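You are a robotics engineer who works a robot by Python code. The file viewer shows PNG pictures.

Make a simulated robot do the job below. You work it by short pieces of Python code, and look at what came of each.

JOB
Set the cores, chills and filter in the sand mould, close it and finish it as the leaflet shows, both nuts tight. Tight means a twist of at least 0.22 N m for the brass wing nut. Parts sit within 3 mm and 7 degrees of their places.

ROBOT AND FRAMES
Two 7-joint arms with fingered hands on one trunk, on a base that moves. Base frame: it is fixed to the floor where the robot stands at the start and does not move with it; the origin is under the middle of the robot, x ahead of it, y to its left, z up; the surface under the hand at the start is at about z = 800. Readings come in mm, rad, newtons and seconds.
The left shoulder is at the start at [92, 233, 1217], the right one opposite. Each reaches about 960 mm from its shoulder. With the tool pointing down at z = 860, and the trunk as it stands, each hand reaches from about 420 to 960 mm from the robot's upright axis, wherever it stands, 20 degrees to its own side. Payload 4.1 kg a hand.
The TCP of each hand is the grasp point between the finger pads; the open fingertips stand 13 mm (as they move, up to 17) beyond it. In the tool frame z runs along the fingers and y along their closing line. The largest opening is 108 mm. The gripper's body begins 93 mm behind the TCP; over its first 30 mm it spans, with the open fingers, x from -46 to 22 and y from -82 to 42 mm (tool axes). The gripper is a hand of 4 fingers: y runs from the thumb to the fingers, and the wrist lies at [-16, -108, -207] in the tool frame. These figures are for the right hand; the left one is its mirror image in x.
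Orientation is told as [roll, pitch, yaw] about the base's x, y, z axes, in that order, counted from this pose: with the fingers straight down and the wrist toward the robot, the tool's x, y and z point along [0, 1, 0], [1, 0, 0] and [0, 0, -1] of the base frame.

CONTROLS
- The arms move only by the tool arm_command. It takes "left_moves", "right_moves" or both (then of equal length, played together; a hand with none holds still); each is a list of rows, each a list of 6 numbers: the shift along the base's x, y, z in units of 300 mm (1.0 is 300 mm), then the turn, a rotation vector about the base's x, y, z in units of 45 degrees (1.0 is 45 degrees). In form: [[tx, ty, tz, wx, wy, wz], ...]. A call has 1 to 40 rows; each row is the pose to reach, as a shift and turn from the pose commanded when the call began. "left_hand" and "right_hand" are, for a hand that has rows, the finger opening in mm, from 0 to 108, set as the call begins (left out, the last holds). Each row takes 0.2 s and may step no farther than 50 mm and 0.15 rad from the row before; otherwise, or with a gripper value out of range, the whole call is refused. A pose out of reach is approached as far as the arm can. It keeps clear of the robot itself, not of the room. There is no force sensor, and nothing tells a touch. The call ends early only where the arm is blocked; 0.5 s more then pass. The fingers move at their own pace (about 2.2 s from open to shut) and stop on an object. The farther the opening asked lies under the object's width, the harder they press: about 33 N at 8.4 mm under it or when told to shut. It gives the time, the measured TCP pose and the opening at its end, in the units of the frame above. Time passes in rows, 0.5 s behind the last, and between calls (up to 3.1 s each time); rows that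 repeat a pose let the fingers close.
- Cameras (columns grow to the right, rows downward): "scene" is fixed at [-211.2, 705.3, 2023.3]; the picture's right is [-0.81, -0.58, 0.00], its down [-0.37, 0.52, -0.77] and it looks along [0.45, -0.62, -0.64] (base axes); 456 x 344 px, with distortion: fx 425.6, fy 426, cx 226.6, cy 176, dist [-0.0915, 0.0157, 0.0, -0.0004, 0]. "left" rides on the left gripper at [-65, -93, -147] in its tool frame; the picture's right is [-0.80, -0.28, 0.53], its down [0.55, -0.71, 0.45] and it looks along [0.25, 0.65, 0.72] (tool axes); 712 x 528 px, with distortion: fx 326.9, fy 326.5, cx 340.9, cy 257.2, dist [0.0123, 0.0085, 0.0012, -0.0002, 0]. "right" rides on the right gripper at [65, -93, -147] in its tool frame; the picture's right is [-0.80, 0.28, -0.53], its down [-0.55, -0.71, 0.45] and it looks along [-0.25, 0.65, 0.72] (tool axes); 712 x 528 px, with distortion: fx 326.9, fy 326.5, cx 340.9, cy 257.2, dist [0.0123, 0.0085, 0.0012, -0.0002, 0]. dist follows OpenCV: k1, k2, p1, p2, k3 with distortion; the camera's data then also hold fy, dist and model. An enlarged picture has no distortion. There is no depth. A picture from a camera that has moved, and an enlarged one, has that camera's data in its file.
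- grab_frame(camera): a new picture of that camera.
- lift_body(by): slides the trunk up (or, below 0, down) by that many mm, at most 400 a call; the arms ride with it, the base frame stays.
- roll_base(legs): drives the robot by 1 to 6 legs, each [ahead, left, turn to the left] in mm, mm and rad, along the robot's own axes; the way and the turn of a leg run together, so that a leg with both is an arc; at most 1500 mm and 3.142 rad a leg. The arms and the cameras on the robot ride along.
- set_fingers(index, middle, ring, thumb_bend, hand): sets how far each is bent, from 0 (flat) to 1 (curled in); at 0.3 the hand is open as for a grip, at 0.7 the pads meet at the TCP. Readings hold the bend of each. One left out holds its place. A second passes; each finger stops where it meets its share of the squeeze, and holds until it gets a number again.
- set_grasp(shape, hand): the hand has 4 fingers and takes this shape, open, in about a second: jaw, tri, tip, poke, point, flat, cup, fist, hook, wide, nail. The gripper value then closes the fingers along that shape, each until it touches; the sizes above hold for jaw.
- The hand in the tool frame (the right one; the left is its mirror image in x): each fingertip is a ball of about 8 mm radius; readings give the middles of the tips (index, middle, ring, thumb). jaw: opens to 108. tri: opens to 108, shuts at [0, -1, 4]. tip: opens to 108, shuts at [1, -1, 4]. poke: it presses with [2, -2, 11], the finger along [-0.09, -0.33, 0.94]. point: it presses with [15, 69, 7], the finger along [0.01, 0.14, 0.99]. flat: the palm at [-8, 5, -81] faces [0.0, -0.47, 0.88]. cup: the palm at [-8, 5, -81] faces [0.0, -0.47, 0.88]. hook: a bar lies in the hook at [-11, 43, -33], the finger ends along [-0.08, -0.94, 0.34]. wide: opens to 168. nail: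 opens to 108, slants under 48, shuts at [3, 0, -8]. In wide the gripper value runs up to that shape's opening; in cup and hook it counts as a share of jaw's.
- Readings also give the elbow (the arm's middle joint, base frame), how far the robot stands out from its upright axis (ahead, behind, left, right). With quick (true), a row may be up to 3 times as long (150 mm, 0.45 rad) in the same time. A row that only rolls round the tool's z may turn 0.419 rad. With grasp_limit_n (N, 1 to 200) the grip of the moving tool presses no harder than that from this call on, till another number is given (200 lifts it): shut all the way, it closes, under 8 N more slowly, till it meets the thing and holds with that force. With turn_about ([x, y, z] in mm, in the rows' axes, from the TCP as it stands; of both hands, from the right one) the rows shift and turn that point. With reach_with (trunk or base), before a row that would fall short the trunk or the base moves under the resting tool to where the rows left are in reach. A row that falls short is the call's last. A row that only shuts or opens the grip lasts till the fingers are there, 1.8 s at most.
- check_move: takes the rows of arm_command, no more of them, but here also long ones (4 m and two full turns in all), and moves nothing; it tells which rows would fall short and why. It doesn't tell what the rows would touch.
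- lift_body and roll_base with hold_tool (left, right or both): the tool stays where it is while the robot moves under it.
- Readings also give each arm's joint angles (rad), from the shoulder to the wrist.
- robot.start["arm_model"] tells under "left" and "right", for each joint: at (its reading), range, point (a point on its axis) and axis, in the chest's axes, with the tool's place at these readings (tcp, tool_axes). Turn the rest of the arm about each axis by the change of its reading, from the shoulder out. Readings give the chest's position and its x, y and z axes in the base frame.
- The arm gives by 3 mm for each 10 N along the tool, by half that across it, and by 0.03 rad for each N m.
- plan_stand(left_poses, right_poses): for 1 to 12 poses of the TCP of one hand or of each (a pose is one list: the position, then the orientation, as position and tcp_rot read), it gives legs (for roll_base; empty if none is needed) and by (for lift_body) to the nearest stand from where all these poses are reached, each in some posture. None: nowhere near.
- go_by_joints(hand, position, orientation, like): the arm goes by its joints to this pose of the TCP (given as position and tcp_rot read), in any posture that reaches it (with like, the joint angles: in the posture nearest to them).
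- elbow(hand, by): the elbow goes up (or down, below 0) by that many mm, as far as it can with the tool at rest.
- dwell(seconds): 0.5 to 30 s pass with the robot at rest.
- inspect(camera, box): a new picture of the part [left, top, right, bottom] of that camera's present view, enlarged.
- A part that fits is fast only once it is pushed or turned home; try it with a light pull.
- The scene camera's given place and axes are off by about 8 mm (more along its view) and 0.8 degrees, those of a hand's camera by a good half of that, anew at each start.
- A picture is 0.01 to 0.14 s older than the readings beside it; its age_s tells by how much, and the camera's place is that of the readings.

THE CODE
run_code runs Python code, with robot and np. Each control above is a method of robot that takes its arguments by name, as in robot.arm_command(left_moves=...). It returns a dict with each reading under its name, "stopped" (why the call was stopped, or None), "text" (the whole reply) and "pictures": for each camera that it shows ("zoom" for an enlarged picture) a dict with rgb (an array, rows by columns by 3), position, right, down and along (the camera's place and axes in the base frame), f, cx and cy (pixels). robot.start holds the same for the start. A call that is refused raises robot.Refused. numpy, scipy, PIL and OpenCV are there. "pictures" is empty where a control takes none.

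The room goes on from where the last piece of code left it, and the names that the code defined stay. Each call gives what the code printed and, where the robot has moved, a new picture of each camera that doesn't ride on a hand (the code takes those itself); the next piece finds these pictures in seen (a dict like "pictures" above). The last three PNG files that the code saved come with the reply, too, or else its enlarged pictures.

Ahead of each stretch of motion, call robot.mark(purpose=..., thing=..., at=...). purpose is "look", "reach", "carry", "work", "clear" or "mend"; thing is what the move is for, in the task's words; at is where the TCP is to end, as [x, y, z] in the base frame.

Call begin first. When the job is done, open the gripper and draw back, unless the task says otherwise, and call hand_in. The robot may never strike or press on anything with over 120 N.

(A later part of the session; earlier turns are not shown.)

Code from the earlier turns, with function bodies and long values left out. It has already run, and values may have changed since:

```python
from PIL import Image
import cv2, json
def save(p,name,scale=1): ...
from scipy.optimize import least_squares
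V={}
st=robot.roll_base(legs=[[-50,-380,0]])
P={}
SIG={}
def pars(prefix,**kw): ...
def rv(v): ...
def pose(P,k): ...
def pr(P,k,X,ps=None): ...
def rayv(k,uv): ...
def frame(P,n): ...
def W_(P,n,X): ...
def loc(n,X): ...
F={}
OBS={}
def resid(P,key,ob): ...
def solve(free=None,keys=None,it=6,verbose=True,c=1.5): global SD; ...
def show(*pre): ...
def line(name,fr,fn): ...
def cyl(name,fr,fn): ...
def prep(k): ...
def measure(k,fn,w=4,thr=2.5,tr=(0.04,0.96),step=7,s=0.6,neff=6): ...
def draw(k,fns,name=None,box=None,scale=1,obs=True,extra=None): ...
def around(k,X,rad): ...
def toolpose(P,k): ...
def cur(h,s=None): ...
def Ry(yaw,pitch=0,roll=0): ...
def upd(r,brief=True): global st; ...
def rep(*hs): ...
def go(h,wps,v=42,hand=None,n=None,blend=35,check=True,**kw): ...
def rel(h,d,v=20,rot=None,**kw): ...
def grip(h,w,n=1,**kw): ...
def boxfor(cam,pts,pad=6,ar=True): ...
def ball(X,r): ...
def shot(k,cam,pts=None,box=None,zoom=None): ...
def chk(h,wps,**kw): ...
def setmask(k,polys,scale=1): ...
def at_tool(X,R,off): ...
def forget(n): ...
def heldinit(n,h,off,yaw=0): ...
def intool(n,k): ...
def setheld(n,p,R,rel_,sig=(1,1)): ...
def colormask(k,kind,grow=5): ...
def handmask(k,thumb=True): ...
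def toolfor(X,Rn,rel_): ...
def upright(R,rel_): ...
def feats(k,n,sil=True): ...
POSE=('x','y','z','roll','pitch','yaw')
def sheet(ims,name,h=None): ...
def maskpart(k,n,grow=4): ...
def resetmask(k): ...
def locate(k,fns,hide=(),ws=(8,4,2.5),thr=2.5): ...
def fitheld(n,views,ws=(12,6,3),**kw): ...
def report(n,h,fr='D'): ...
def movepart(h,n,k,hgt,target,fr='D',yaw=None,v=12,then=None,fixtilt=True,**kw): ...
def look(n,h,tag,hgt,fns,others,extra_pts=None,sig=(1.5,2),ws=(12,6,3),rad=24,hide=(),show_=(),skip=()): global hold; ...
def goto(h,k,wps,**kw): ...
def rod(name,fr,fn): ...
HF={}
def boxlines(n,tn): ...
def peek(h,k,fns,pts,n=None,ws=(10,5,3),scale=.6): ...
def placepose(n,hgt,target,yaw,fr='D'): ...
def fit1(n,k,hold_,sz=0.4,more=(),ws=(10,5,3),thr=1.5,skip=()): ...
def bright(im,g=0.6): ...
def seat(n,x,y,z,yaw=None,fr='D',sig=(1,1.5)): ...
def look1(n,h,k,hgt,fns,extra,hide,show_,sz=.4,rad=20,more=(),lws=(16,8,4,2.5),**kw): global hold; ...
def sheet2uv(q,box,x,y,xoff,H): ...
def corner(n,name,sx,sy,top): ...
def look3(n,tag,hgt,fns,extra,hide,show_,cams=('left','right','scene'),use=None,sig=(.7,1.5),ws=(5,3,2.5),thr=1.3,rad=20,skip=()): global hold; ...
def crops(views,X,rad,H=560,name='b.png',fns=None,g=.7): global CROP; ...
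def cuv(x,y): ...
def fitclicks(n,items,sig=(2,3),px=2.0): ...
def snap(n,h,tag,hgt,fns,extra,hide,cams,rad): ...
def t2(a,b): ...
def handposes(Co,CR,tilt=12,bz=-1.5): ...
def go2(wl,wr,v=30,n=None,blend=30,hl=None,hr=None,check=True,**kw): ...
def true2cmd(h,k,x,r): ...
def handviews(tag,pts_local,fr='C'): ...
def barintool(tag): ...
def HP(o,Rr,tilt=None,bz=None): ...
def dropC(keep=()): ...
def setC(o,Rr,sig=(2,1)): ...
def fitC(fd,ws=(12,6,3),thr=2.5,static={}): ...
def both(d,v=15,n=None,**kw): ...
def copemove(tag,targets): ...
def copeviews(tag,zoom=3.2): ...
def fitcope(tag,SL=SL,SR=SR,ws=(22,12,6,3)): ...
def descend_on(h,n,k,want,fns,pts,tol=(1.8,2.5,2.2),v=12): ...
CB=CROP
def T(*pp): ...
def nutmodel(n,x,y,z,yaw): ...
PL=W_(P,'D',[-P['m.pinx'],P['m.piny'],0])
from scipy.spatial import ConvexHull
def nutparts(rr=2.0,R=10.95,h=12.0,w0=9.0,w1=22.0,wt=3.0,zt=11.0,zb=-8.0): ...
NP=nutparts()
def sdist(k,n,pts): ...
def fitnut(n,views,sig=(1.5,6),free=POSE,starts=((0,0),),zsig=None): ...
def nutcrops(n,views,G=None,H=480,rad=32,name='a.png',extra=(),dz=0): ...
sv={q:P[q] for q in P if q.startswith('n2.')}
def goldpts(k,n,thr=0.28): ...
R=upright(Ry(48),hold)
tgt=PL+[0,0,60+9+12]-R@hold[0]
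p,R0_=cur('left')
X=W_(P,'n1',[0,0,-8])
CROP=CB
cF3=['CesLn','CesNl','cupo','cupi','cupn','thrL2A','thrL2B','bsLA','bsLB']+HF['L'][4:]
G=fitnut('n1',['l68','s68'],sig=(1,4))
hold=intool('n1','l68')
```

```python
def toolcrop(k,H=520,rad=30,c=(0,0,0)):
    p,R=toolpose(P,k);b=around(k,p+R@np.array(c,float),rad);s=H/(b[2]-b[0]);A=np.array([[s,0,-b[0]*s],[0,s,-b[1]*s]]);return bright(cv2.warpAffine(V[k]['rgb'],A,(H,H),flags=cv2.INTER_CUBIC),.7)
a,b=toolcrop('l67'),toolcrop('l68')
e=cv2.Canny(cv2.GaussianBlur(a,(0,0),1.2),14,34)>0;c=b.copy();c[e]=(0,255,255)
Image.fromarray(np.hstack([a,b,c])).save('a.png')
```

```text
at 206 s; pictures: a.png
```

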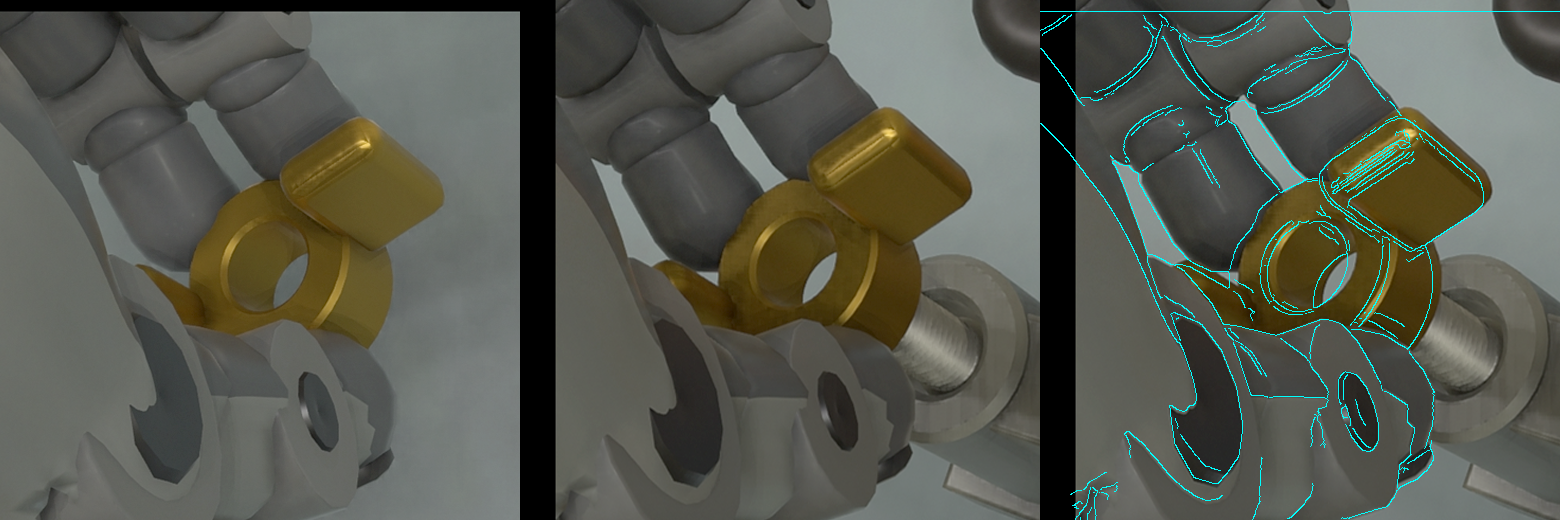

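```python
P['n1.roll']*=.8;P['n1.pitch']*=.8;hold=intool('n1','l68')
movepart('left','n1','l68',12,[-P['m.pinx'],P['m.piny'],63.5],v=4,then=-4.5);rep('left')
def nutlook(n,h,tag,fns,pts,sig=(1,4),cams=('scene',),zsig=None,extra=()):
    global hold
    setheld(n,*cur(h),hold);X=W_(P,n,[0,0,-8]);k=h[0]+tag;vs=[k]
    shot(k,h,pts=np.vstack([ball(X,30),pts]),zoom=4.5);locate(k,fns,ws=(10,5,3))
    for c in cams: shot(c[0]+tag,c,pts=ball(X,45),zoom=5.5);vs.append(c[0]+tag)
    setheld(n,*toolpose(P,k),hold);G=fitnut(n,vs,sig=sig,zsig=zsig);report(n,12);hold=intool(n,k);print('in tool',hold[0])
    nutcrops(n,vs,G,extra=extra,dz=-8,H=520)
lpts=ball(W_(P,'C',[[-55,138,-20],[-86,116,0],[10,140,0],[-52,90,42]]),16);lfn=['CesLn','CesNl','cupi','cupo']+HF['L'][4:]+HF['L'][:2]
nutlook('n1','left','69',lfn,lpts,extra=['thrL2A','thrL2B'])
```

```text
shift [ 0.53  0.1  -5.99] turn [ 2.68 -1.44  0.  ]
left joints allow a turn about the tool's z of: [5.411, -0.175]
left [ 475.4 -455.9  943.9] [-1.26 -2.92 47.96] w 16.1 tips [[-8.8, 16.7, 4.3], [9.1, 14.5, 4.2], [26.3, -8.1, -60.7], [-0.3, -17.4, 2.8]] bend [0.64, 0.64, 0.96, 0.64] q [ 1.49  0.19 -1.7   1.84  1.11 -1.86  2.85]
l69 edges 172 med 2.18 [0.47 0.77 0.53] [ 0.34 -0.14  1.12]
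n1 outline fit 54.7 {'l69': 0.68, 's69': 0.52}
n1 top [-54.86 137.9   71.21] bottom [-54.8  137.77  59.21] tilt -0.57 -0.3 yaw -41.48 sd [np.float64(0.08), np.float64(0.11), np.float64(0.13), np.float64(0.59), np.float64(0.61), np.float64(0.46)]
in tool [-0.23  0.64  2.28]
at 208 s; pictures: scene, a.png
```

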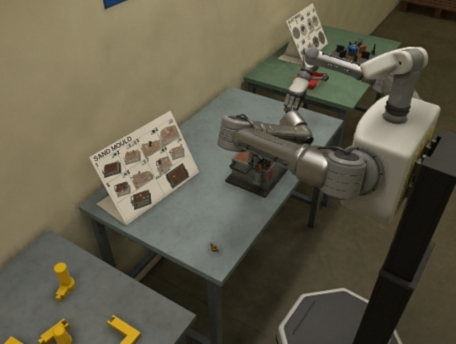

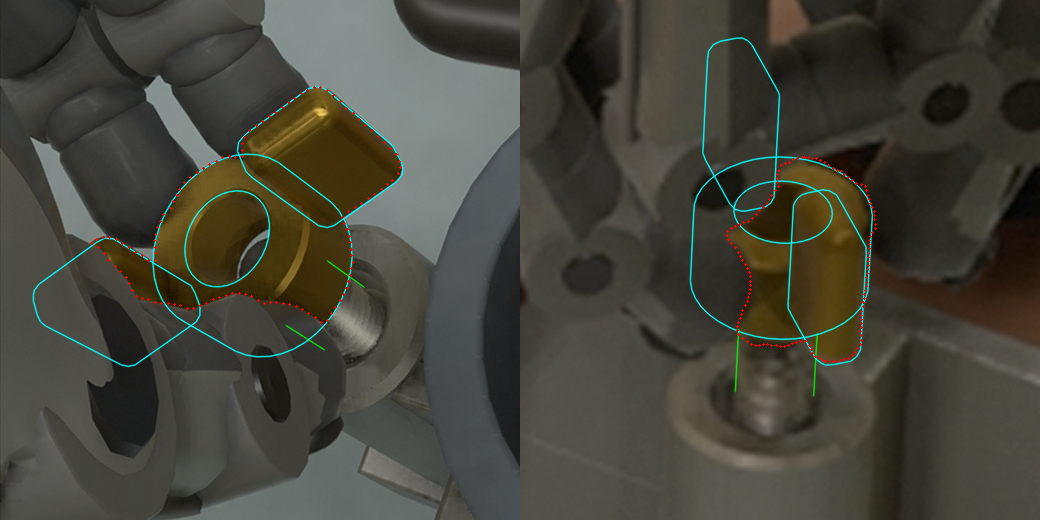

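```python
robot.mark(purpose='work',thing='wing nut',at=(PL+[0,0,66]).tolist())
rel('left',[0,0,-4.5],v=2,check=False);rep('left')
lfn=['CesLn','CesNl']+HF['L'][4:]+HF['L'][:2]
nutlook('n1','left','70',lfn,lpts,extra=['thrL2A','thrL2B'],sig=(1,4),zsig=2)
```

```text
left joints allow a turn about the tool's z of: [5.411, -0.175]
left [ 476.1 -456.1  940.4] [-1.26 -2.92 47.96] w 16.1 tips [[-8.8, 16.7, 4.3], [9.1, 14.5, 4.2], [26.3, -8.1, -60.7], [-0.3, -17.4, 2.8]] bend [0.64, 0.65, 0.96, 0.64] q [ 1.48  0.19 -1.71  1.83  1.1  -1.85  2.85]
l70 edges 125 med 1.44 [ 0.72  0.07 -0.41] [-0.   -0.73  0.16]
n1 outline fit 56.2 {'l70': 0.68, 's70': 0.5}
n1 top [-54.8  138.16  66.09] bottom [-54.75 138.    54.09] tilt -0.74 -0.29 yaw -41.54 sd [np.float64(0.08), np.float64(0.11), np.float64(0.14), np.float64(0.6), np.float64(0.62), np.float64(0.48)]
in tool [-0.27  0.57  2.26]
at 209 s; pictures: scene, a.png
```

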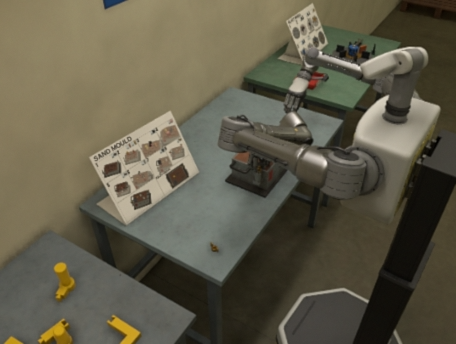

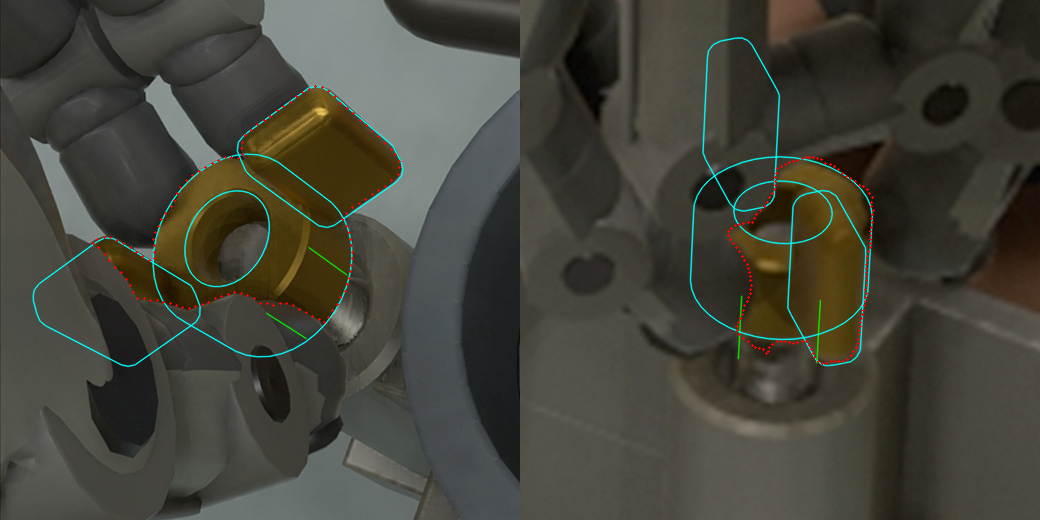

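```python
rel('left',[0,0,-7],v=2,check=False);rep('left')
nutlook('n1','left','71',lfn,lpts,extra=['thrL2A','thrL2B'],sig=(1,4),zsig=2)
```

```text
left joints allow a turn about the tool's z of: [5.411, -0.175]
left [ 476.2 -457.2  933.8] [-1.2  -2.86 47.9 ] w 16.1 tips [[-8.8, 16.7, 4.3], [9.1, 14.5, 4.2], [26.3, -8.1, -60.7], [-0.3, -17.4, 2.8]] bend [0.64, 0.65, 0.96, 0.64] q [ 1.48  0.18 -1.72  1.82  1.09 -1.84  2.85]
l71 edges 116 med 1.18 [ 0.21  0.18 -0.78] [0.05 0.13 0.35]
n1 outline fit 58.4 {'l71': 0.69, 's71': 0.47}
n1 top [-54.92 138.31  59.65] bottom [-55.03 138.31  47.65] tilt -0.05 0.51 yaw -40.45 sd [np.float64(0.08), np.float64(0.11), np.float64(0.14), np.float64(0.62), np.float64(0.64), np.float64(0.5)]
in tool [-0.17  0.56  2.49]
at 211 s; pictures: scene, a.png
```

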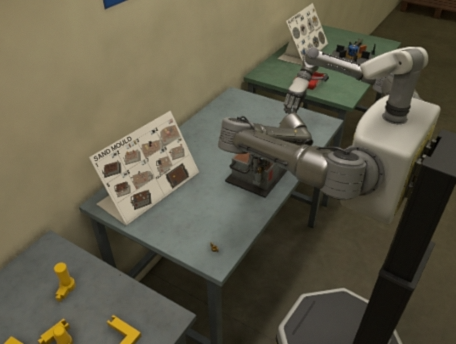

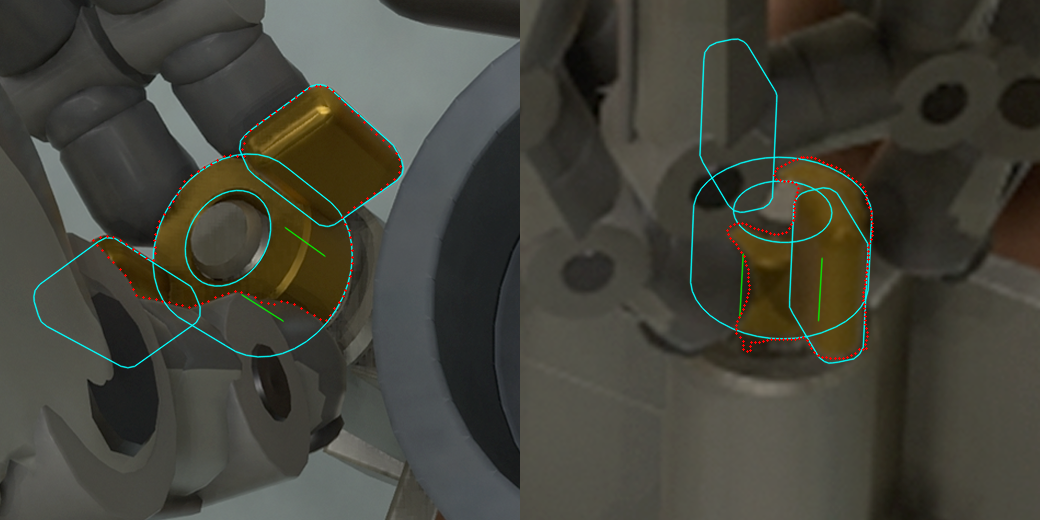

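```python
rel('left',[0,0,-5.2],v=2,check=False);rep('left')
nutlook('n1','left','72',lfn,lpts,extra=['pintL'],sig=(1,4),zsig=2)
```

```text
left joints allow a turn about the tool's z of: [5.585, -0.175]
left [ 475.6 -455.8  929.8] [-1.2  -2.86 47.9 ] w 16.5 tips [[-8.8, 16.7, 4.3], [9.1, 13.1, 3.6], [27.5, -8.1, -61.4], [-0.3, -17.4, 2.8]] bend [0.64, 0.65, 0.97, 0.64] q [ 1.47  0.18 -1.73  1.82  1.09 -1.84  2.85]
l72 edges 82 med 2.87 [-0.1   0.2   0.12] [ 1.53 -1.11  2.56]
n1 outline fit 56.5 {'l72': 0.7, 's72': 0.46}
n1 top [-55.23 137.64  58.15] bottom [-55.09 137.46  46.16] tilt -0.82 -0.72 yaw -40.46 sd [np.float64(0.08), np.float64(0.12), np.float64(0.14), np.float64(0.59), np.float64(0.62), np.float64(0.47)]
in tool [-0.17  0.96  0.59]
at 212 s; pictures: scene, a.png
```

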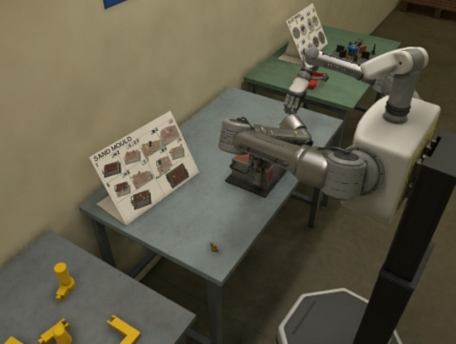

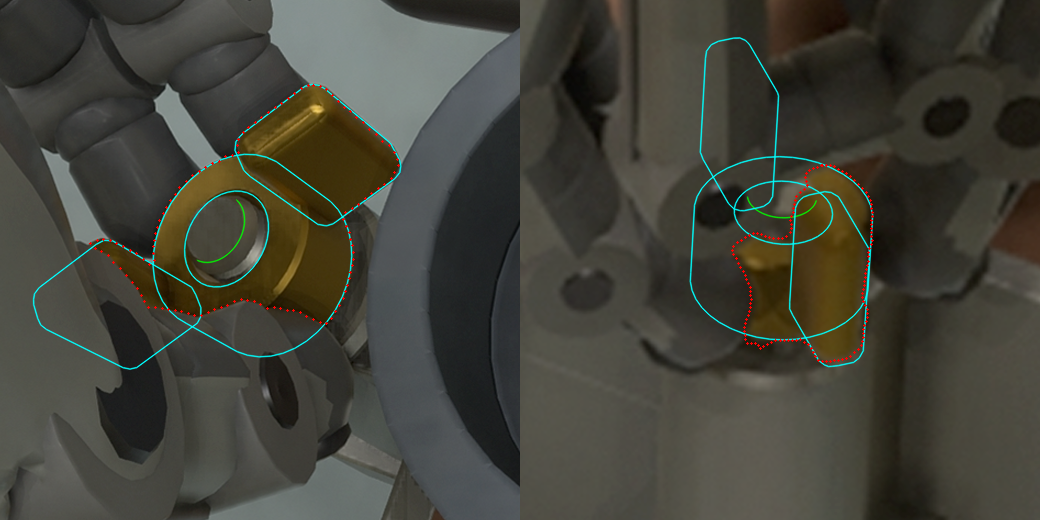

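```python
p,R=cur('left');pt_,Rt=toolpose(P,'l72');c=PL-pt_;c[2]=0;print(c)
def turnrows(c,ang,dz=0,step=0.13):
    n=int(np.ceil(abs(np.radians(ang))/step))+2;v=np.minimum(np.minimum(np.arange(n)+.5,n-np.arange(n)-.5),2);f=np.cumsum(v)/v.sum();rows=[]
    for u in f:
        a=np.radians(ang)*u;rows.append(np.r_[(c-rv([0,0,a])@c+[0,0,dz*u])/300,0,0,a/(np.pi/4)].tolist())
    return rows
rows=turnrows(c,-70,-0.5);print(robot.check_move(left_moves=rows)['text'].split('\n')[0])
upd(robot.arm_command(left_moves=rows));rep('left')
lpts2=ball(W_(P,'C',[[-55,138,-20],[-86,116,0],[-86,60,0],[-20,116,0]]),16)
nutlook('n1','left','73',['CesLn','CesN','cupi','cupo'],lpts2,extra=['pintL'],sig=(1.5,6),zsig=1.5)
```

```text
[1.04 0.75 0.  ]
every row is in reach
left joints allow a turn about the tool's z of: [5.061, -1.571]
left [ 475.1 -454.7  928.3] [ -1.55  -2.92 -21.89] w 15.6 tips [[-9.8, 16.8, 5.1], [9.0, 14.4, 5.3], [26.4, -6.8, -60.8], [-0.3, -17.4, 2.8]] bend [0.63, 0.64, 0.96, 0.64] q [ 1.57  0.47 -2.05  2.06  0.36 -1.09  2.13]
l73 edges 107 med 0.56 [-0.45  0.64  1.23] [-0.91 -1.4  -0.3 ]
n1 outline fit 48.2 {'l73': 0.76, 's73': 0.42}
n1 top [-55.33 138.68  58.9 ] bottom [-55.28 138.49  46.9 ] tilt -0.91 -0.28 yaw -83.86 sd [np.float64(0.17), np.float64(0.08), np.float64(0.21), np.float64(0.58), np.float64(0.8), np.float64(0.61)]
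in tool [-0.63  1.89 -1.14]
at 215 s; pictures: scene, a.png
```

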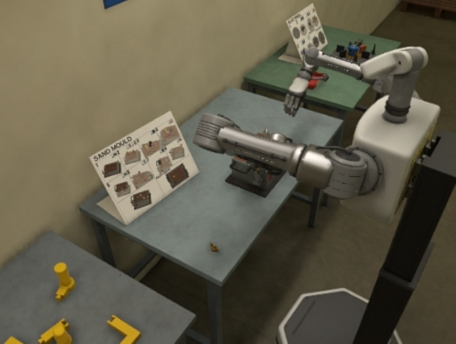

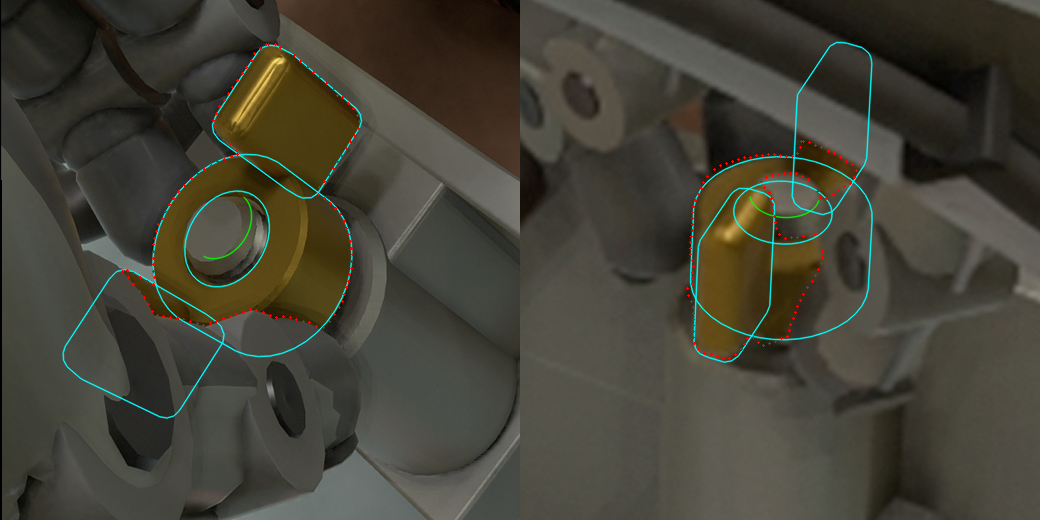

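```python
grip('left',27)
rel('left',[0,6,48],v=20,check=False)
upd(robot.set_grasp(shape='poke',hand='left'));rep('left');print(st['left_elbow'])
def nutview(n,h,tag,fns,pts,cams=('scene',)):
    X=W_(P,n,[0,0,-4]);k=h[0]+tag;vs=[k]
    shot(k,h,pts=np.vstack([ball(X,32),pts]),zoom=4.5);locate(k,fns,ws=(10,5,3))
    for c in cams: shot(c[0]+tag,c,pts=ball(X,45),zoom=5.5);vs.append(c[0]+tag)
    return vs
def onpin(n,c):
    P[n+'.x'],P[n+'.y'],P[n+'.roll'],P[n+'.pitch']=c[0],c[1],0,0
vs=nutview('n1','left','74',['CesLn','CesN','cupi','cupo','bsLA','bsLB'],lpts2);onpin('n1',PL)
G=fitnut('n1',vs,sig=(.5,2),zsig=1.5);report('n1',12);nutcrops('n1',vs,G,extra=['pintL'],dz=-4,H=450)
save(robot.grab_frame(camera='left')['pictures']['left'],'b.png')
```

```text
left joints allow a turn about the tool's z of: [5.061, -1.571]
left joints allow a turn about the tool's z of: [4.887, -1.396]
left [ 475.4 -448.3  975.4] [ -1.32  -2.86 -21.89] w 0.0 tips [[-2.4, 5.9, 5.1], [9.7, -4.3, -46.2], [26.9, -7.1, -53.0], [-7.2, -0.1, -43.4]] bend [0.68, 0.9, 0.92, 1.0] q [ 1.66  0.53 -2.02  2.15  0.45 -1.09  2.1 ]
[420.7, -95.7, 1355.1]
l74 edges 139 med 0.52 [ 0.44  0.84 -0.43] [-3.59 -1.17 -0.74]
n1 outline fit 29.3 {'l74': 0.72, 's74': 0.74}
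n1 top [-55.27 138.46  59.37] bottom [-55.35 138.26  47.37] tilt -0.97 0.33 yaw -84.96 sd [np.float64(0.12), np.float64(0.09), np.float64(0.18), np.float64(0.57), np.float64(0.48), np.float64(0.42)]
at 219 s; pictures: scene, a.png, b.png
```

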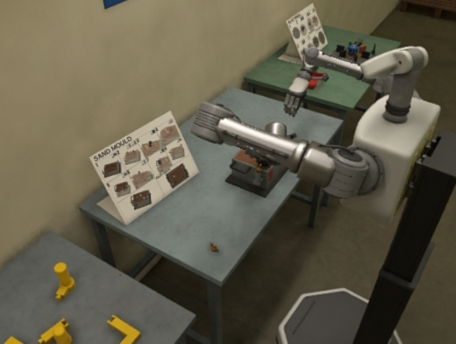

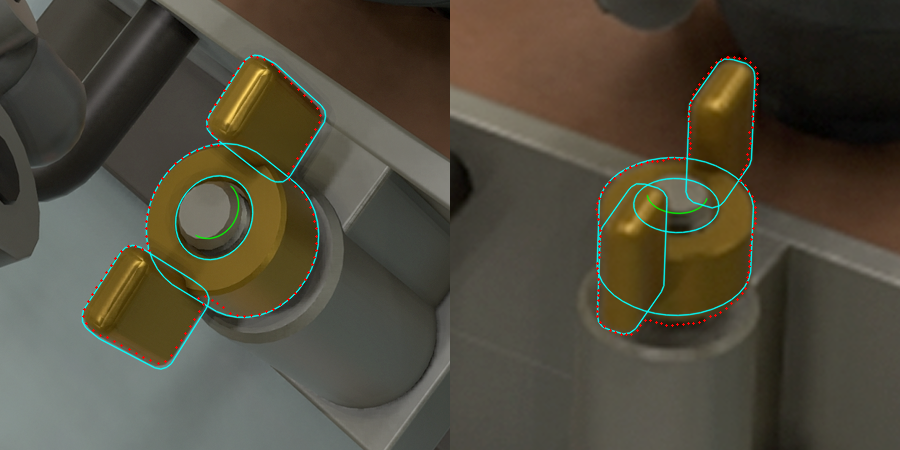

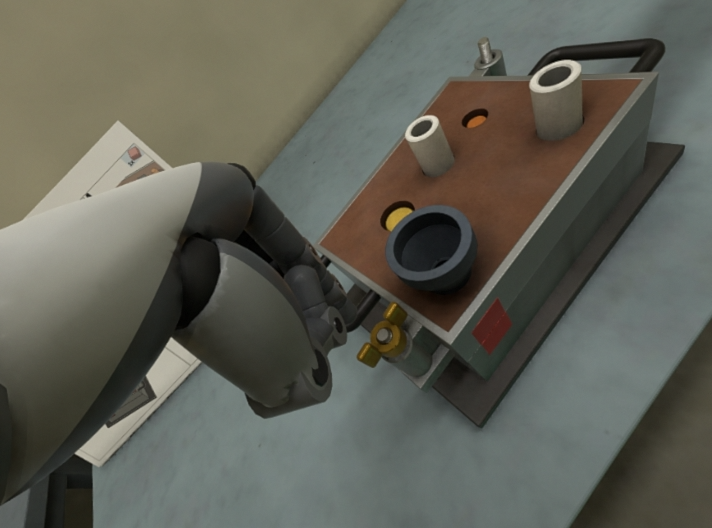

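```python
p,R=toolpose(P,'l74');X=p+R@np.array([0,-5,-25])
shot('l75','left',pts=ball(X,45),zoom=3);shot('r75','right',pts=ball(X,55),zoom=4);shot('s75','scene',pts=ball(X,55))
for q in P:
    if q.startswith('vl75.'): P[q]=P[q.replace('75','74')]
crops(['l75','r75','s75'],X,50,H=560,g=.65)
```

```text
at 219 s; pictures: b.png
```

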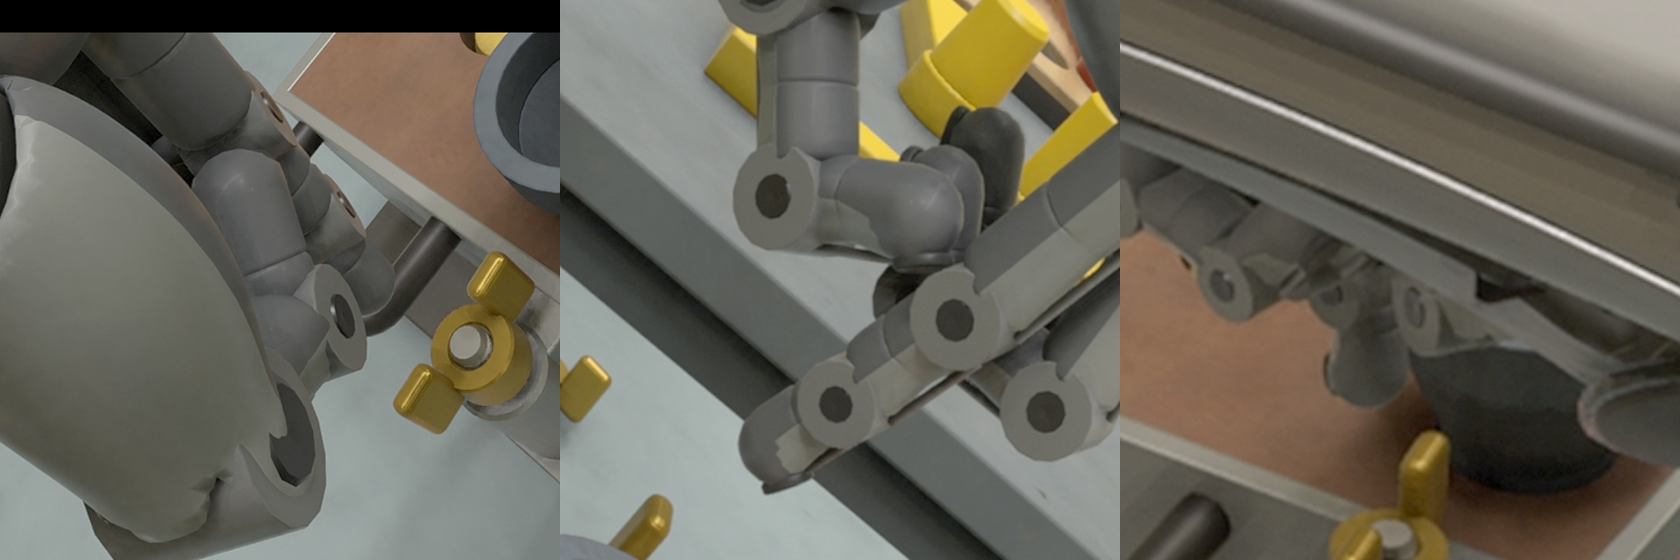

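```python
for nm,a,b in [('iDIP',(346,204),(836,404)),('iPIP',(270,104),(954,320)),('tIP',(342,315),(773,195))]: print(nm,*t2(a,b))
def onx(q,x):
    k,uv,_=cuv(*q);o,d=rayv(k,uv);o=R.T@(o-p);d=R.T@d;return o+d*(x-o[0])/d[0]
print('middle PIP',onx((1045,412),1),'middle DIP',onx((897,295),1),'index ball',onx((775,440),-2.4),'nail tip',onx((765,490),-2.4),'thumb MP',onx((765,-15),-18))
print(st['left_fingertips'])
```

```text
iDIP [-11.14  12.05 -11.7 ] [0.46, 0.46]
iPIP [-14.68  20.21 -37.86] [0.22, 0.22]
tIP [-11.52 -20.57 -29.84] [0.43, 0.43]
middle PIP [  1.    39.01 -34.19] middle DIP [  1.     4.67 -30.12] index ball [-2.4   4.97  3.46] nail tip [-2.4   9.47 11.45] thumb MP [-18.   -41.36 -55.83]
[[-2.4, 5.9, 5.1], [9.7, -4.3, -46.2], [26.9, -7.1, -53.0], [-7.2, -0.1, -43.4]]
at 219 s; pictures: none, as the robot has not moved
```

```python
BALL={'left':np.array([-2.4,5.4,4.3]),'right':np.array([2.4,5.4,4.3])}
RHO=19.0
def ballpos(h,k):
    p,R=toolpose(P,k);return p+R@BALL[h]
Rsp=rv([np.radians(-7),0,0])@Ry(10,-10)
print('lean of the hand',-Rsp[:,2])
phi=172.;zb=P['n1.z']+7.5
B=np.array([PL[0]+RHO*np.cos(np.radians(phi)),PL[1]+RHO*np.sin(np.radians(phi)),zb]);tgt=B-Rsp@BALL['left']
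robot.mark(purpose='work',thing='wing nut',at=tgt.tolist())
goto('left','l74',[(tgt+[0,0,20],Rsp),(tgt,Rsp)],v=14,blend=8);rep('left');print(st['left_elbow'])
def spinlook(n,h,tag,c,fns,pts,yaw=None,cams=('scene',),z=None):
    vs=nutview(n,h,tag,fns,pts,cams);onpin(n,c)
    if z is not None:P[n+'.z']=z
    best=None;z0=P[n+'.z']
    for y0 in (np.arange(0,180,30)+P[n+'.yaw'] if yaw is None else [yaw,yaw+25,yaw-25]):
        P[n+'.yaw']=y0;P[n+'.z']=z0;G={k:goldpts(k,n) for k in vs};G={k:g for k,g in G.items() if len(g)>20}
        sc=min((sum(np.mean(np.clip(sdist(k,n,g),0,3)) for k,g in G.items()),y) for y in y0+np.arange(-15,15,3.) for _ in [P.__setitem__(n+'.yaw',y)])
        best=min(best or sc,sc)
    P[n+'.yaw']=best[1];G=fitnut(n,vs,sig=(.4,1.5),zsig=1.5)
    b=ballpos(h,vs[0])-c;ph=np.degrees(np.arctan2(b[1],b[0]));o,_=frame(P,n)
    print('base above drag %.2f'%(o[2]-12-P['D.z']),'wing angle %.1f'%(P[n+'.yaw']%180),'| ball rho %.1f phi %.1f above hub %.1f trails by %.1f'%(np.hypot(*b[:2]),ph,b[2]+c[2]-o[2],(ph-P[n+'.yaw'])%180))
    nutcrops(n,vs,G,dz=0,H=450,rad=36);return vs
lfn=['CesLn','CesN','cupi','cupo','bsLA','bsLB']
spinlook('n1','left','76',PL,lfn,lpts2)
```

```text
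lean of the hand [-0.17  0.09  0.98]
left joints allow a turn about the tool's z of: [5.934, -0.698]
left [ 450.8 -451.7  943.8] [-6.42 -8.42 10.77] w 0.0 tips [[-3.0, 0.3, 2.6], [9.8, -4.3, -51.3], [27.2, -6.5, -59.0], [-5.9, -2.7, -44.4]] bend [0.71, 0.93, 0.95, 1.0] q [ 1.52  0.33 -1.96  2.14  0.55 -1.63  2.61]
[423.5, -152.7, 1282.7]
l76 edges 129 med 1.21 [0.67 0.56 0.05] [-1.59 -0.37  0.66]
n1 outline fit 63.1 {'l76': 0.58, 's76': 0.36}
base above drag 46.12 wing angle 101.1 | ball rho 17.9 phi 173.8 above hub 8.7 trails by 72.8
at 222 s; pictures: scene, a.png
```

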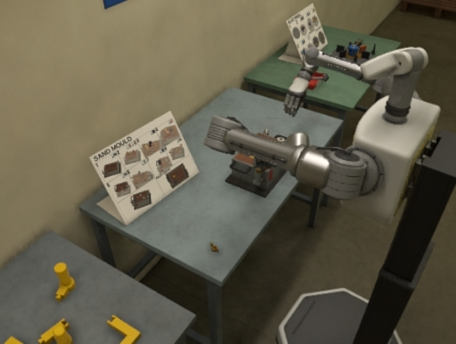

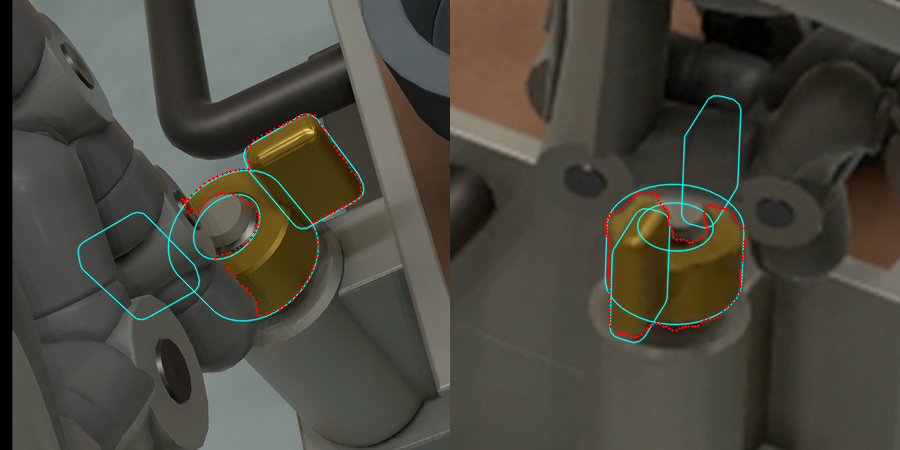

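```python
BALL={'left':np.array([-2.7,0.5,3.7]),'right':np.array([2.7,0.5,3.7])}
SP={}
def spinstart(h,k,c):
    """commanded ball place (relative to the pin), taken from where the ball truly is while it is free"""
    SP[h]=ballpos(h,k)-c
def spin(h,deg,zend,step=30,rho=RHO,zstart=None,ease=True,shift=(0,0)):
    b0=SP[h];ph0=np.arctan2(b0[1],b0[0]);r0=np.hypot(*b0[:2]);n=int(np.ceil(abs(deg)/step))+(2 if ease else 0)
    v=np.minimum(np.minimum(np.arange(n)+.5,n-np.arange(n)-.5),2) if ease else np.ones(n);f=np.cumsum(v)/v.sum();rows=[]
    zs=b0[2] if zstart is None else zstart
    for i,u in enumerate(f):
        g=min(1,(i+1)/min(2,n));a=ph0-np.radians(deg)*u;r=r0+(rho-r0)*g;z=b0[2]+(zs-b0[2])*g+(zend-zs)*u
        b=np.array([r*np.cos(a),r*np.sin(a),z]);rows.append(np.r_[(b-b0+np.r_[shift,0]*g)/300,0,0,0].tolist())
    t=robot.check_move(**{h+'_moves':rows})['text'];assert 'short' not in t,t
    upd(robot.arm_command(**{h+'_moves':rows}));SP[h]=b;print('commanded phi %.1f'%np.degrees(np.arctan2(b[1],b[0])),'tip',st[h+'_fingertips'][0])
spinstart('left','l76',PL);print(SP)
z0=46.6+12+7.5
spin('left',385,z0-1.5,zstart=z0);rep('left')
spinlook('n1','left','77',PL,lfn,lpts2,z=P['D.z']+57)
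```

```text
{'left': array([-22.58,   0.76,  66.71])}
left joints allow a turn about the tool's z of: [6.109, -0.698]
commanded phi 153.1 tip [-3.5, -2.8, 2.5]
left [ 456.1 -445.5  939.6] [-6.53 -8.42 10.77] w 0.0 tips [[-3.5, -2.8, 2.5], [9.8, -4.3, -51.3], [27.2, -6.5, -59.0], [-5.9, -4.1, -44.3]] bend [0.72, 0.93, 0.95, 1.0] q [ 1.52  0.35 -1.97  2.15  0.54 -1.61  2.61]
l77 edges 126 med 0.28 [ 0.95  0.53 -0.49] [-0.61 -0.87 -1.71]
n1 outline fit 32.4 {'l77': 0.82, 's77': 0.38}
base above drag 44.44 wing angle 135.1 | ball rho 21.0 phi 156.6 above hub 8.1 trails by 21.5
at 225 s; pictures: scene, a.png
```

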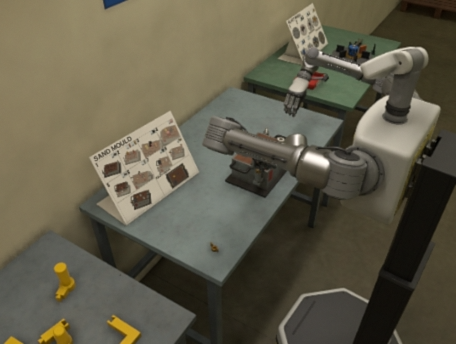

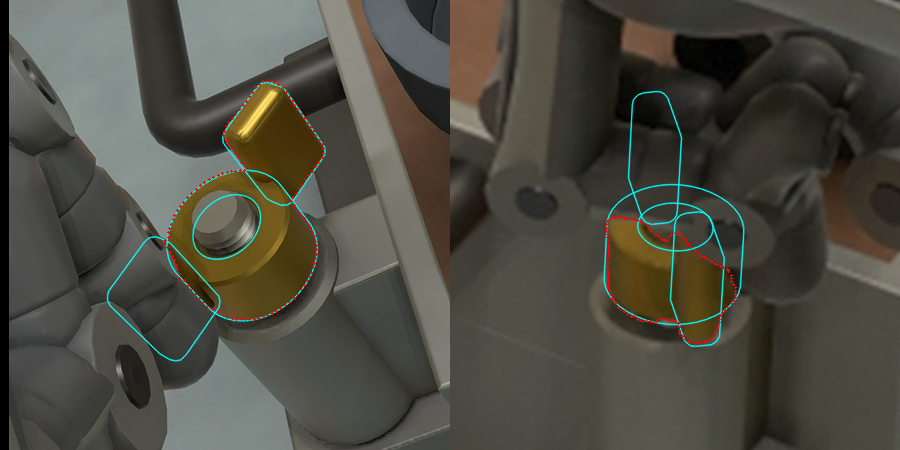

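```python
def stand(n,k,c,yaw,z):
    """height of the pin's top face over the nut's hub, both from the same picture"""
    onpin(n,c);P[n+'.yaw']=yaw;P[n+'.z']=z;fitnut(n,[k],sig=(.01,.01),zsig=1.5,free=('z','yaw') if 0 else POSE) if 0 else None
    fitnut(n,[k],sig=(1.0,.3),zsig=.01)
    o,_=frame(P,n);pars('pt.',z=(P['D.z']+60.5,3),r=(3.85,.1));F['pte']=lambda P,t,oo:np.stack([o[0]+P['pt.r']*np.cos(2*np.pi*t),o[1]+P['pt.r']*np.sin(2*np.pi*t),P['pt.z']+0*t],1);F['pte'].kind='circ'
    best=None
    for z0 in np.arange(58,64,.5):
        P['pt.z']=P['D.z']+z0;P['pt.r']=3.85
        if not measure(k,'pte',w=2.5,thr=1.0,step=3): continue
        solve(free=lambda q:q.startswith('pt.'),keys=[(k,'pte')],it=3,verbose=False);measure(k,'pte',w=2.5,thr=1.0,step=3)
        if (k,'pte') not in OBS: continue
        r=resid(P,(k,'pte'),OBS[(k,'pte')]);sc=(np.abs(r)<1.3).sum()
        if best is None or sc>best[0]: best=(sc,P['pt.z'],P['pt.r'])
    OBS.pop((k,'pte'),None);P['pt.z'],P['pt.r']=best[1:];print(k,'pin over hub %.2f'%(best[1]-o[2]),'r %.2f'%best[2],best[0],'yaw %.1f'%P[n+'.yaw'])
    return draw(k,['pte',n+'i'],box=around(k,o,14),scale=2)
ims=[stand('n1',k,PL,y,P['D.z']+z) for k,y,z in (('l72',-36.7,58.5),('l74',-81,58.5),('l76',101,58.5),('l77',135,56.5))];sheet(ims,'a.png',330)
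```

```text
n1 outline fit 35.4 {'l72': 0.66}
l72 pin over hub 2.28 r 3.92 40 yaw -36.2
n1 outline fit 11.5 {'l74': 0.82}
l74 pin over hub 2.42 r 3.94 48 yaw -80.7
n1 outline fit 44.4 {'l76': 0.57}
l76 pin over hub 2.67 r 3.92 23 yaw 101.5
n1 outline fit 14.6 {'l77': 0.81}
l77 pin over hub 4.10 r 3.94 60 yaw 135.4
at 225 s; pictures: a.png
```

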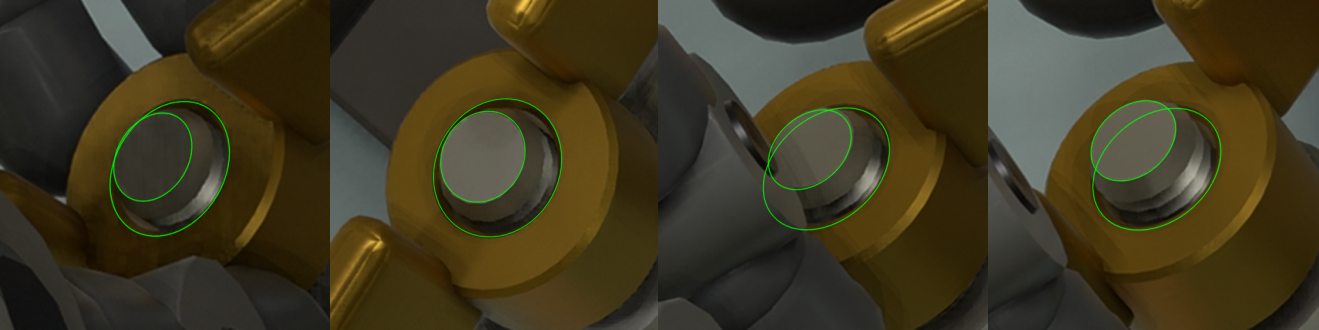

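```python
RHO=18.2
spin('left',765,44.0-3.2+12+7.3,zstart=44+12+7.3,rho=RHO);rep('left')
vs=spinlook('n1','left','78',PL,lfn,lpts2,z=P['D.z']+53.3)
sv={q:P[q] for q in P if q.startswith('n1.')};Image.fromarray(stand('n1','l78',PL,P['n1.yaw'],P['n1.z'])).save('b.png');P.update(sv)
```

```text
left joints allow a turn about the tool's z of: [6.283, -0.698]
commanded phi 108.1 tip [-3.5, -2.8, 2.5]
left [ 465.8 -450.9  936.2] [-7.91 -8.77  9.68] w 0.0 tips [[-3.5, -2.8, 2.5], [9.8, -4.3, -51.3], [27.2, -6.5, -59.0], [-5.9, -4.1, -44.3]] bend [0.71, 0.93, 0.95, 1.0] q [ 1.52  0.36 -2.    2.13  0.48 -1.56  2.61]
l78 edges 138 med 1.95 [-1.11  1.43 -0.03] [-1.85 -0.31 -2.39]
n1 outline fit 63.0 {'l78': 0.69, 's78': 0.23}
base above drag 42.03 wing angle 131.9 | ball rho 8.5 phi 166.7 above hub 7.9 trails by 34.8
n1 outline fit 34.9 {'l78': 0.71}
l78 pin over hub 7.34 r 3.86 32 yaw 131.8
at 231 s; pictures: scene, a.png, b.png
```

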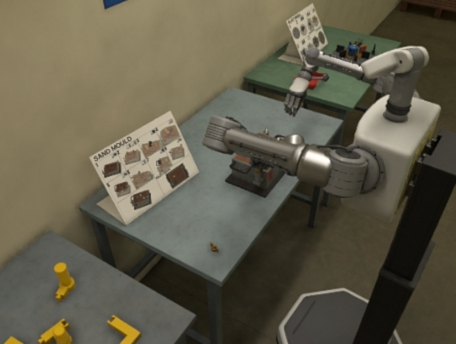

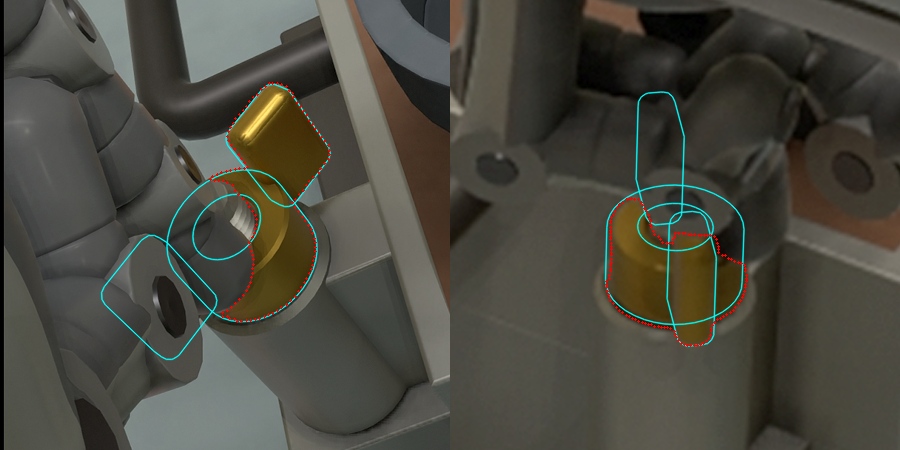

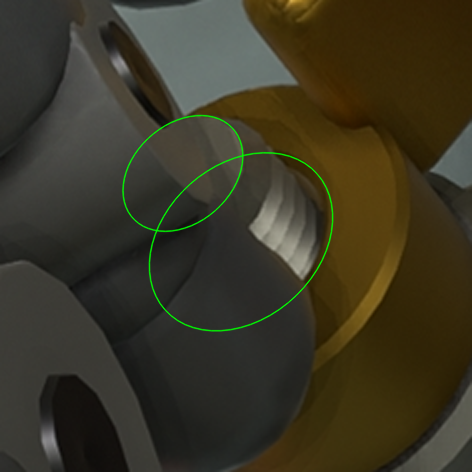

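```python
robot.mark(purpose='mend',thing='wing nut',at=[455,-462,938])
spin('left',-88,SP['left'][2]+1,rho=19,step=25);rep('left')
vs=spinlook('n1','left','79',PL,lfn,lpts2,z=P['D.z']+53.3,yaw=132)
sv={q:P[q] for q in P if q.startswith('n1.')};Image.fromarray(stand('n1','l79',PL,P['n1.yaw'],P['n1.z'])).save('b.png');P.update(sv)
crops(['l79','s79'],PL+[0,0,45],30,H=600,name='c.png')
```

```text
left joints allow a turn about the tool's z of: [5.934, -0.698]
commanded phi -163.9 tip [-1.5, 2.0, 3.7]
left [ 454.4 -458.4  935.8] [-6.65 -8.42 10.83] w 0.0 tips [[-1.5, 2.0, 3.7], [9.8, -4.3, -51.3], [27.2, -6.5, -59.0], [-5.9, -4.1, -44.3]] bend [0.7, 0.93, 0.95, 1.0] q [ 1.52  0.31 -1.96  2.11  0.55 -1.62  2.61]
l79 edges 110 med 0.33 [ 1.28  1.04 -0.88] [-0.73 -1.24 -0.88]
n1 outline fit 50.4 {'l79': 0.68, 's79': 0.45}
base above drag 41.56 wing angle 131.4 | ball rho 20.1 phi -167.0 above hub 7.2 trails by 61.7
n1 outline fit 33.2 {'l79': 0.66}
l79 pin over hub 6.46 r 3.87 22 yaw 131.3
at 233 s; pictures: scene, a.png, b.png, c.png
```

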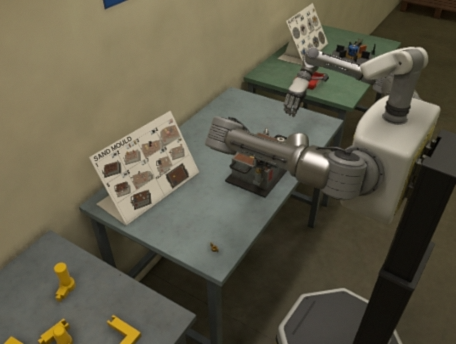

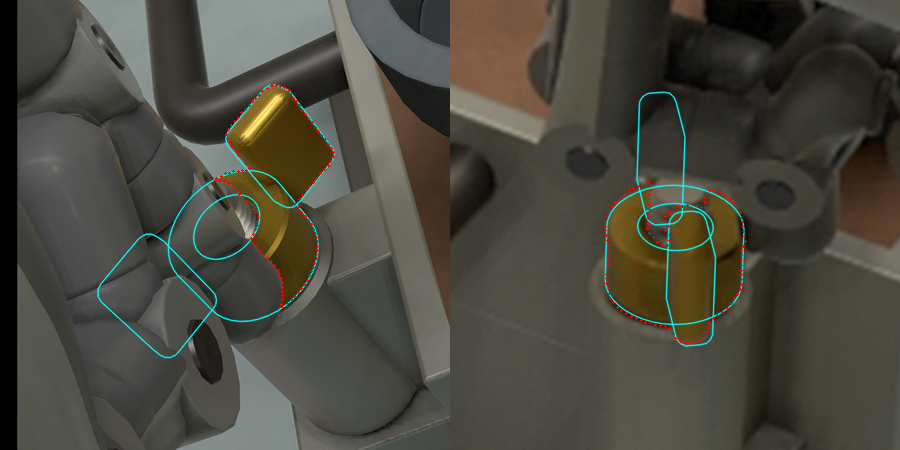

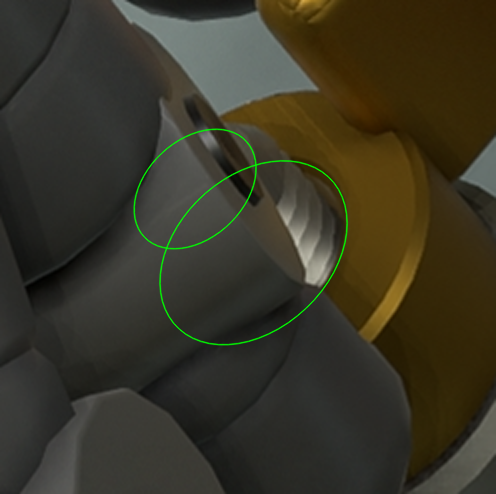

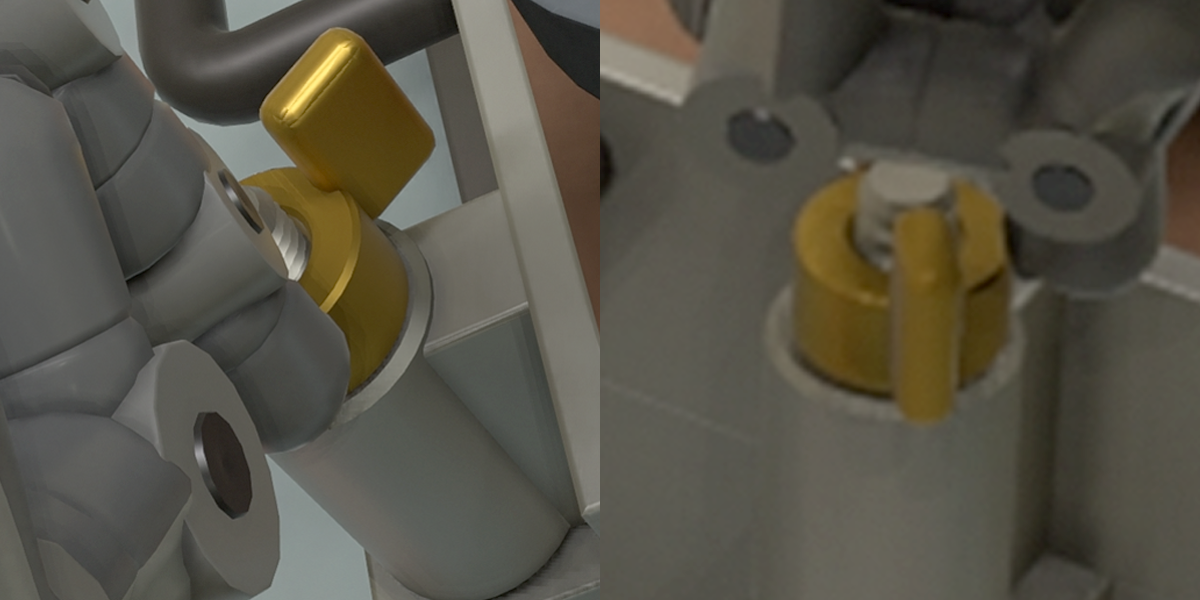

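```python
shot('l80','left',pts=ball(PL+[0,0,42],17),zoom=6)
for q in P:
    if q.startswith('vl80.'): P[q]=P[q.replace('80','79')]
print(V['l80']['f'],P['bush.R'])
def unwrap(k,c,r,zr,half=75,sc=28):
    o,_=pose(P,k);a0=np.arctan2(*(o-c)[[1,0]]);aa=a0+np.radians(np.linspace(-half,half,420));zz=np.arange(zr[1],zr[0],-1/sc)
    X=np.stack([np.broadcast_to(c[0]+r*np.cos(aa),(len(zz),len(aa))),np.broadcast_to(c[1]+r*np.sin(aa),(len(zz),len(aa))),np.broadcast_to(c[2]+zz[:,None],(len(zz),len(aa)))],-1)
    u=pr(P,k,X.reshape(-1,3)).reshape(len(zz),len(aa),2).astype(np.float32);im=bright(cv2.remap(V[k]['rgb'],u[...,0],u[...,1],cv2.INTER_CUBIC),.6)
    for z in range(int(np.ceil(zr[0])),int(zr[1])+1):
        y=int((zr[1]-z)*sc);cv2.line(im,(0,y),(14,y),(0,255,255),1);cv2.line(im,(406,y),(420,y),(0,255,255),1);cv2.putText(im,str(z),(16,y+4),0,.38,(0,255,255),1)
    return im
ims=[unwrap('l80',PL,10.95,(33,57)),unwrap('l77',PL,10.95,(33,57)),unwrap('l49',PL,10.95,(33,57)),unwrap('l65',np.r_[703.74,-95.79,812.2-52.2],10.95,(33,57))]
Image.fromarray(np.hstack(ims)).save('a.png')
```

```text
2775.8 12.8
at 233 s; pictures: a.png
```

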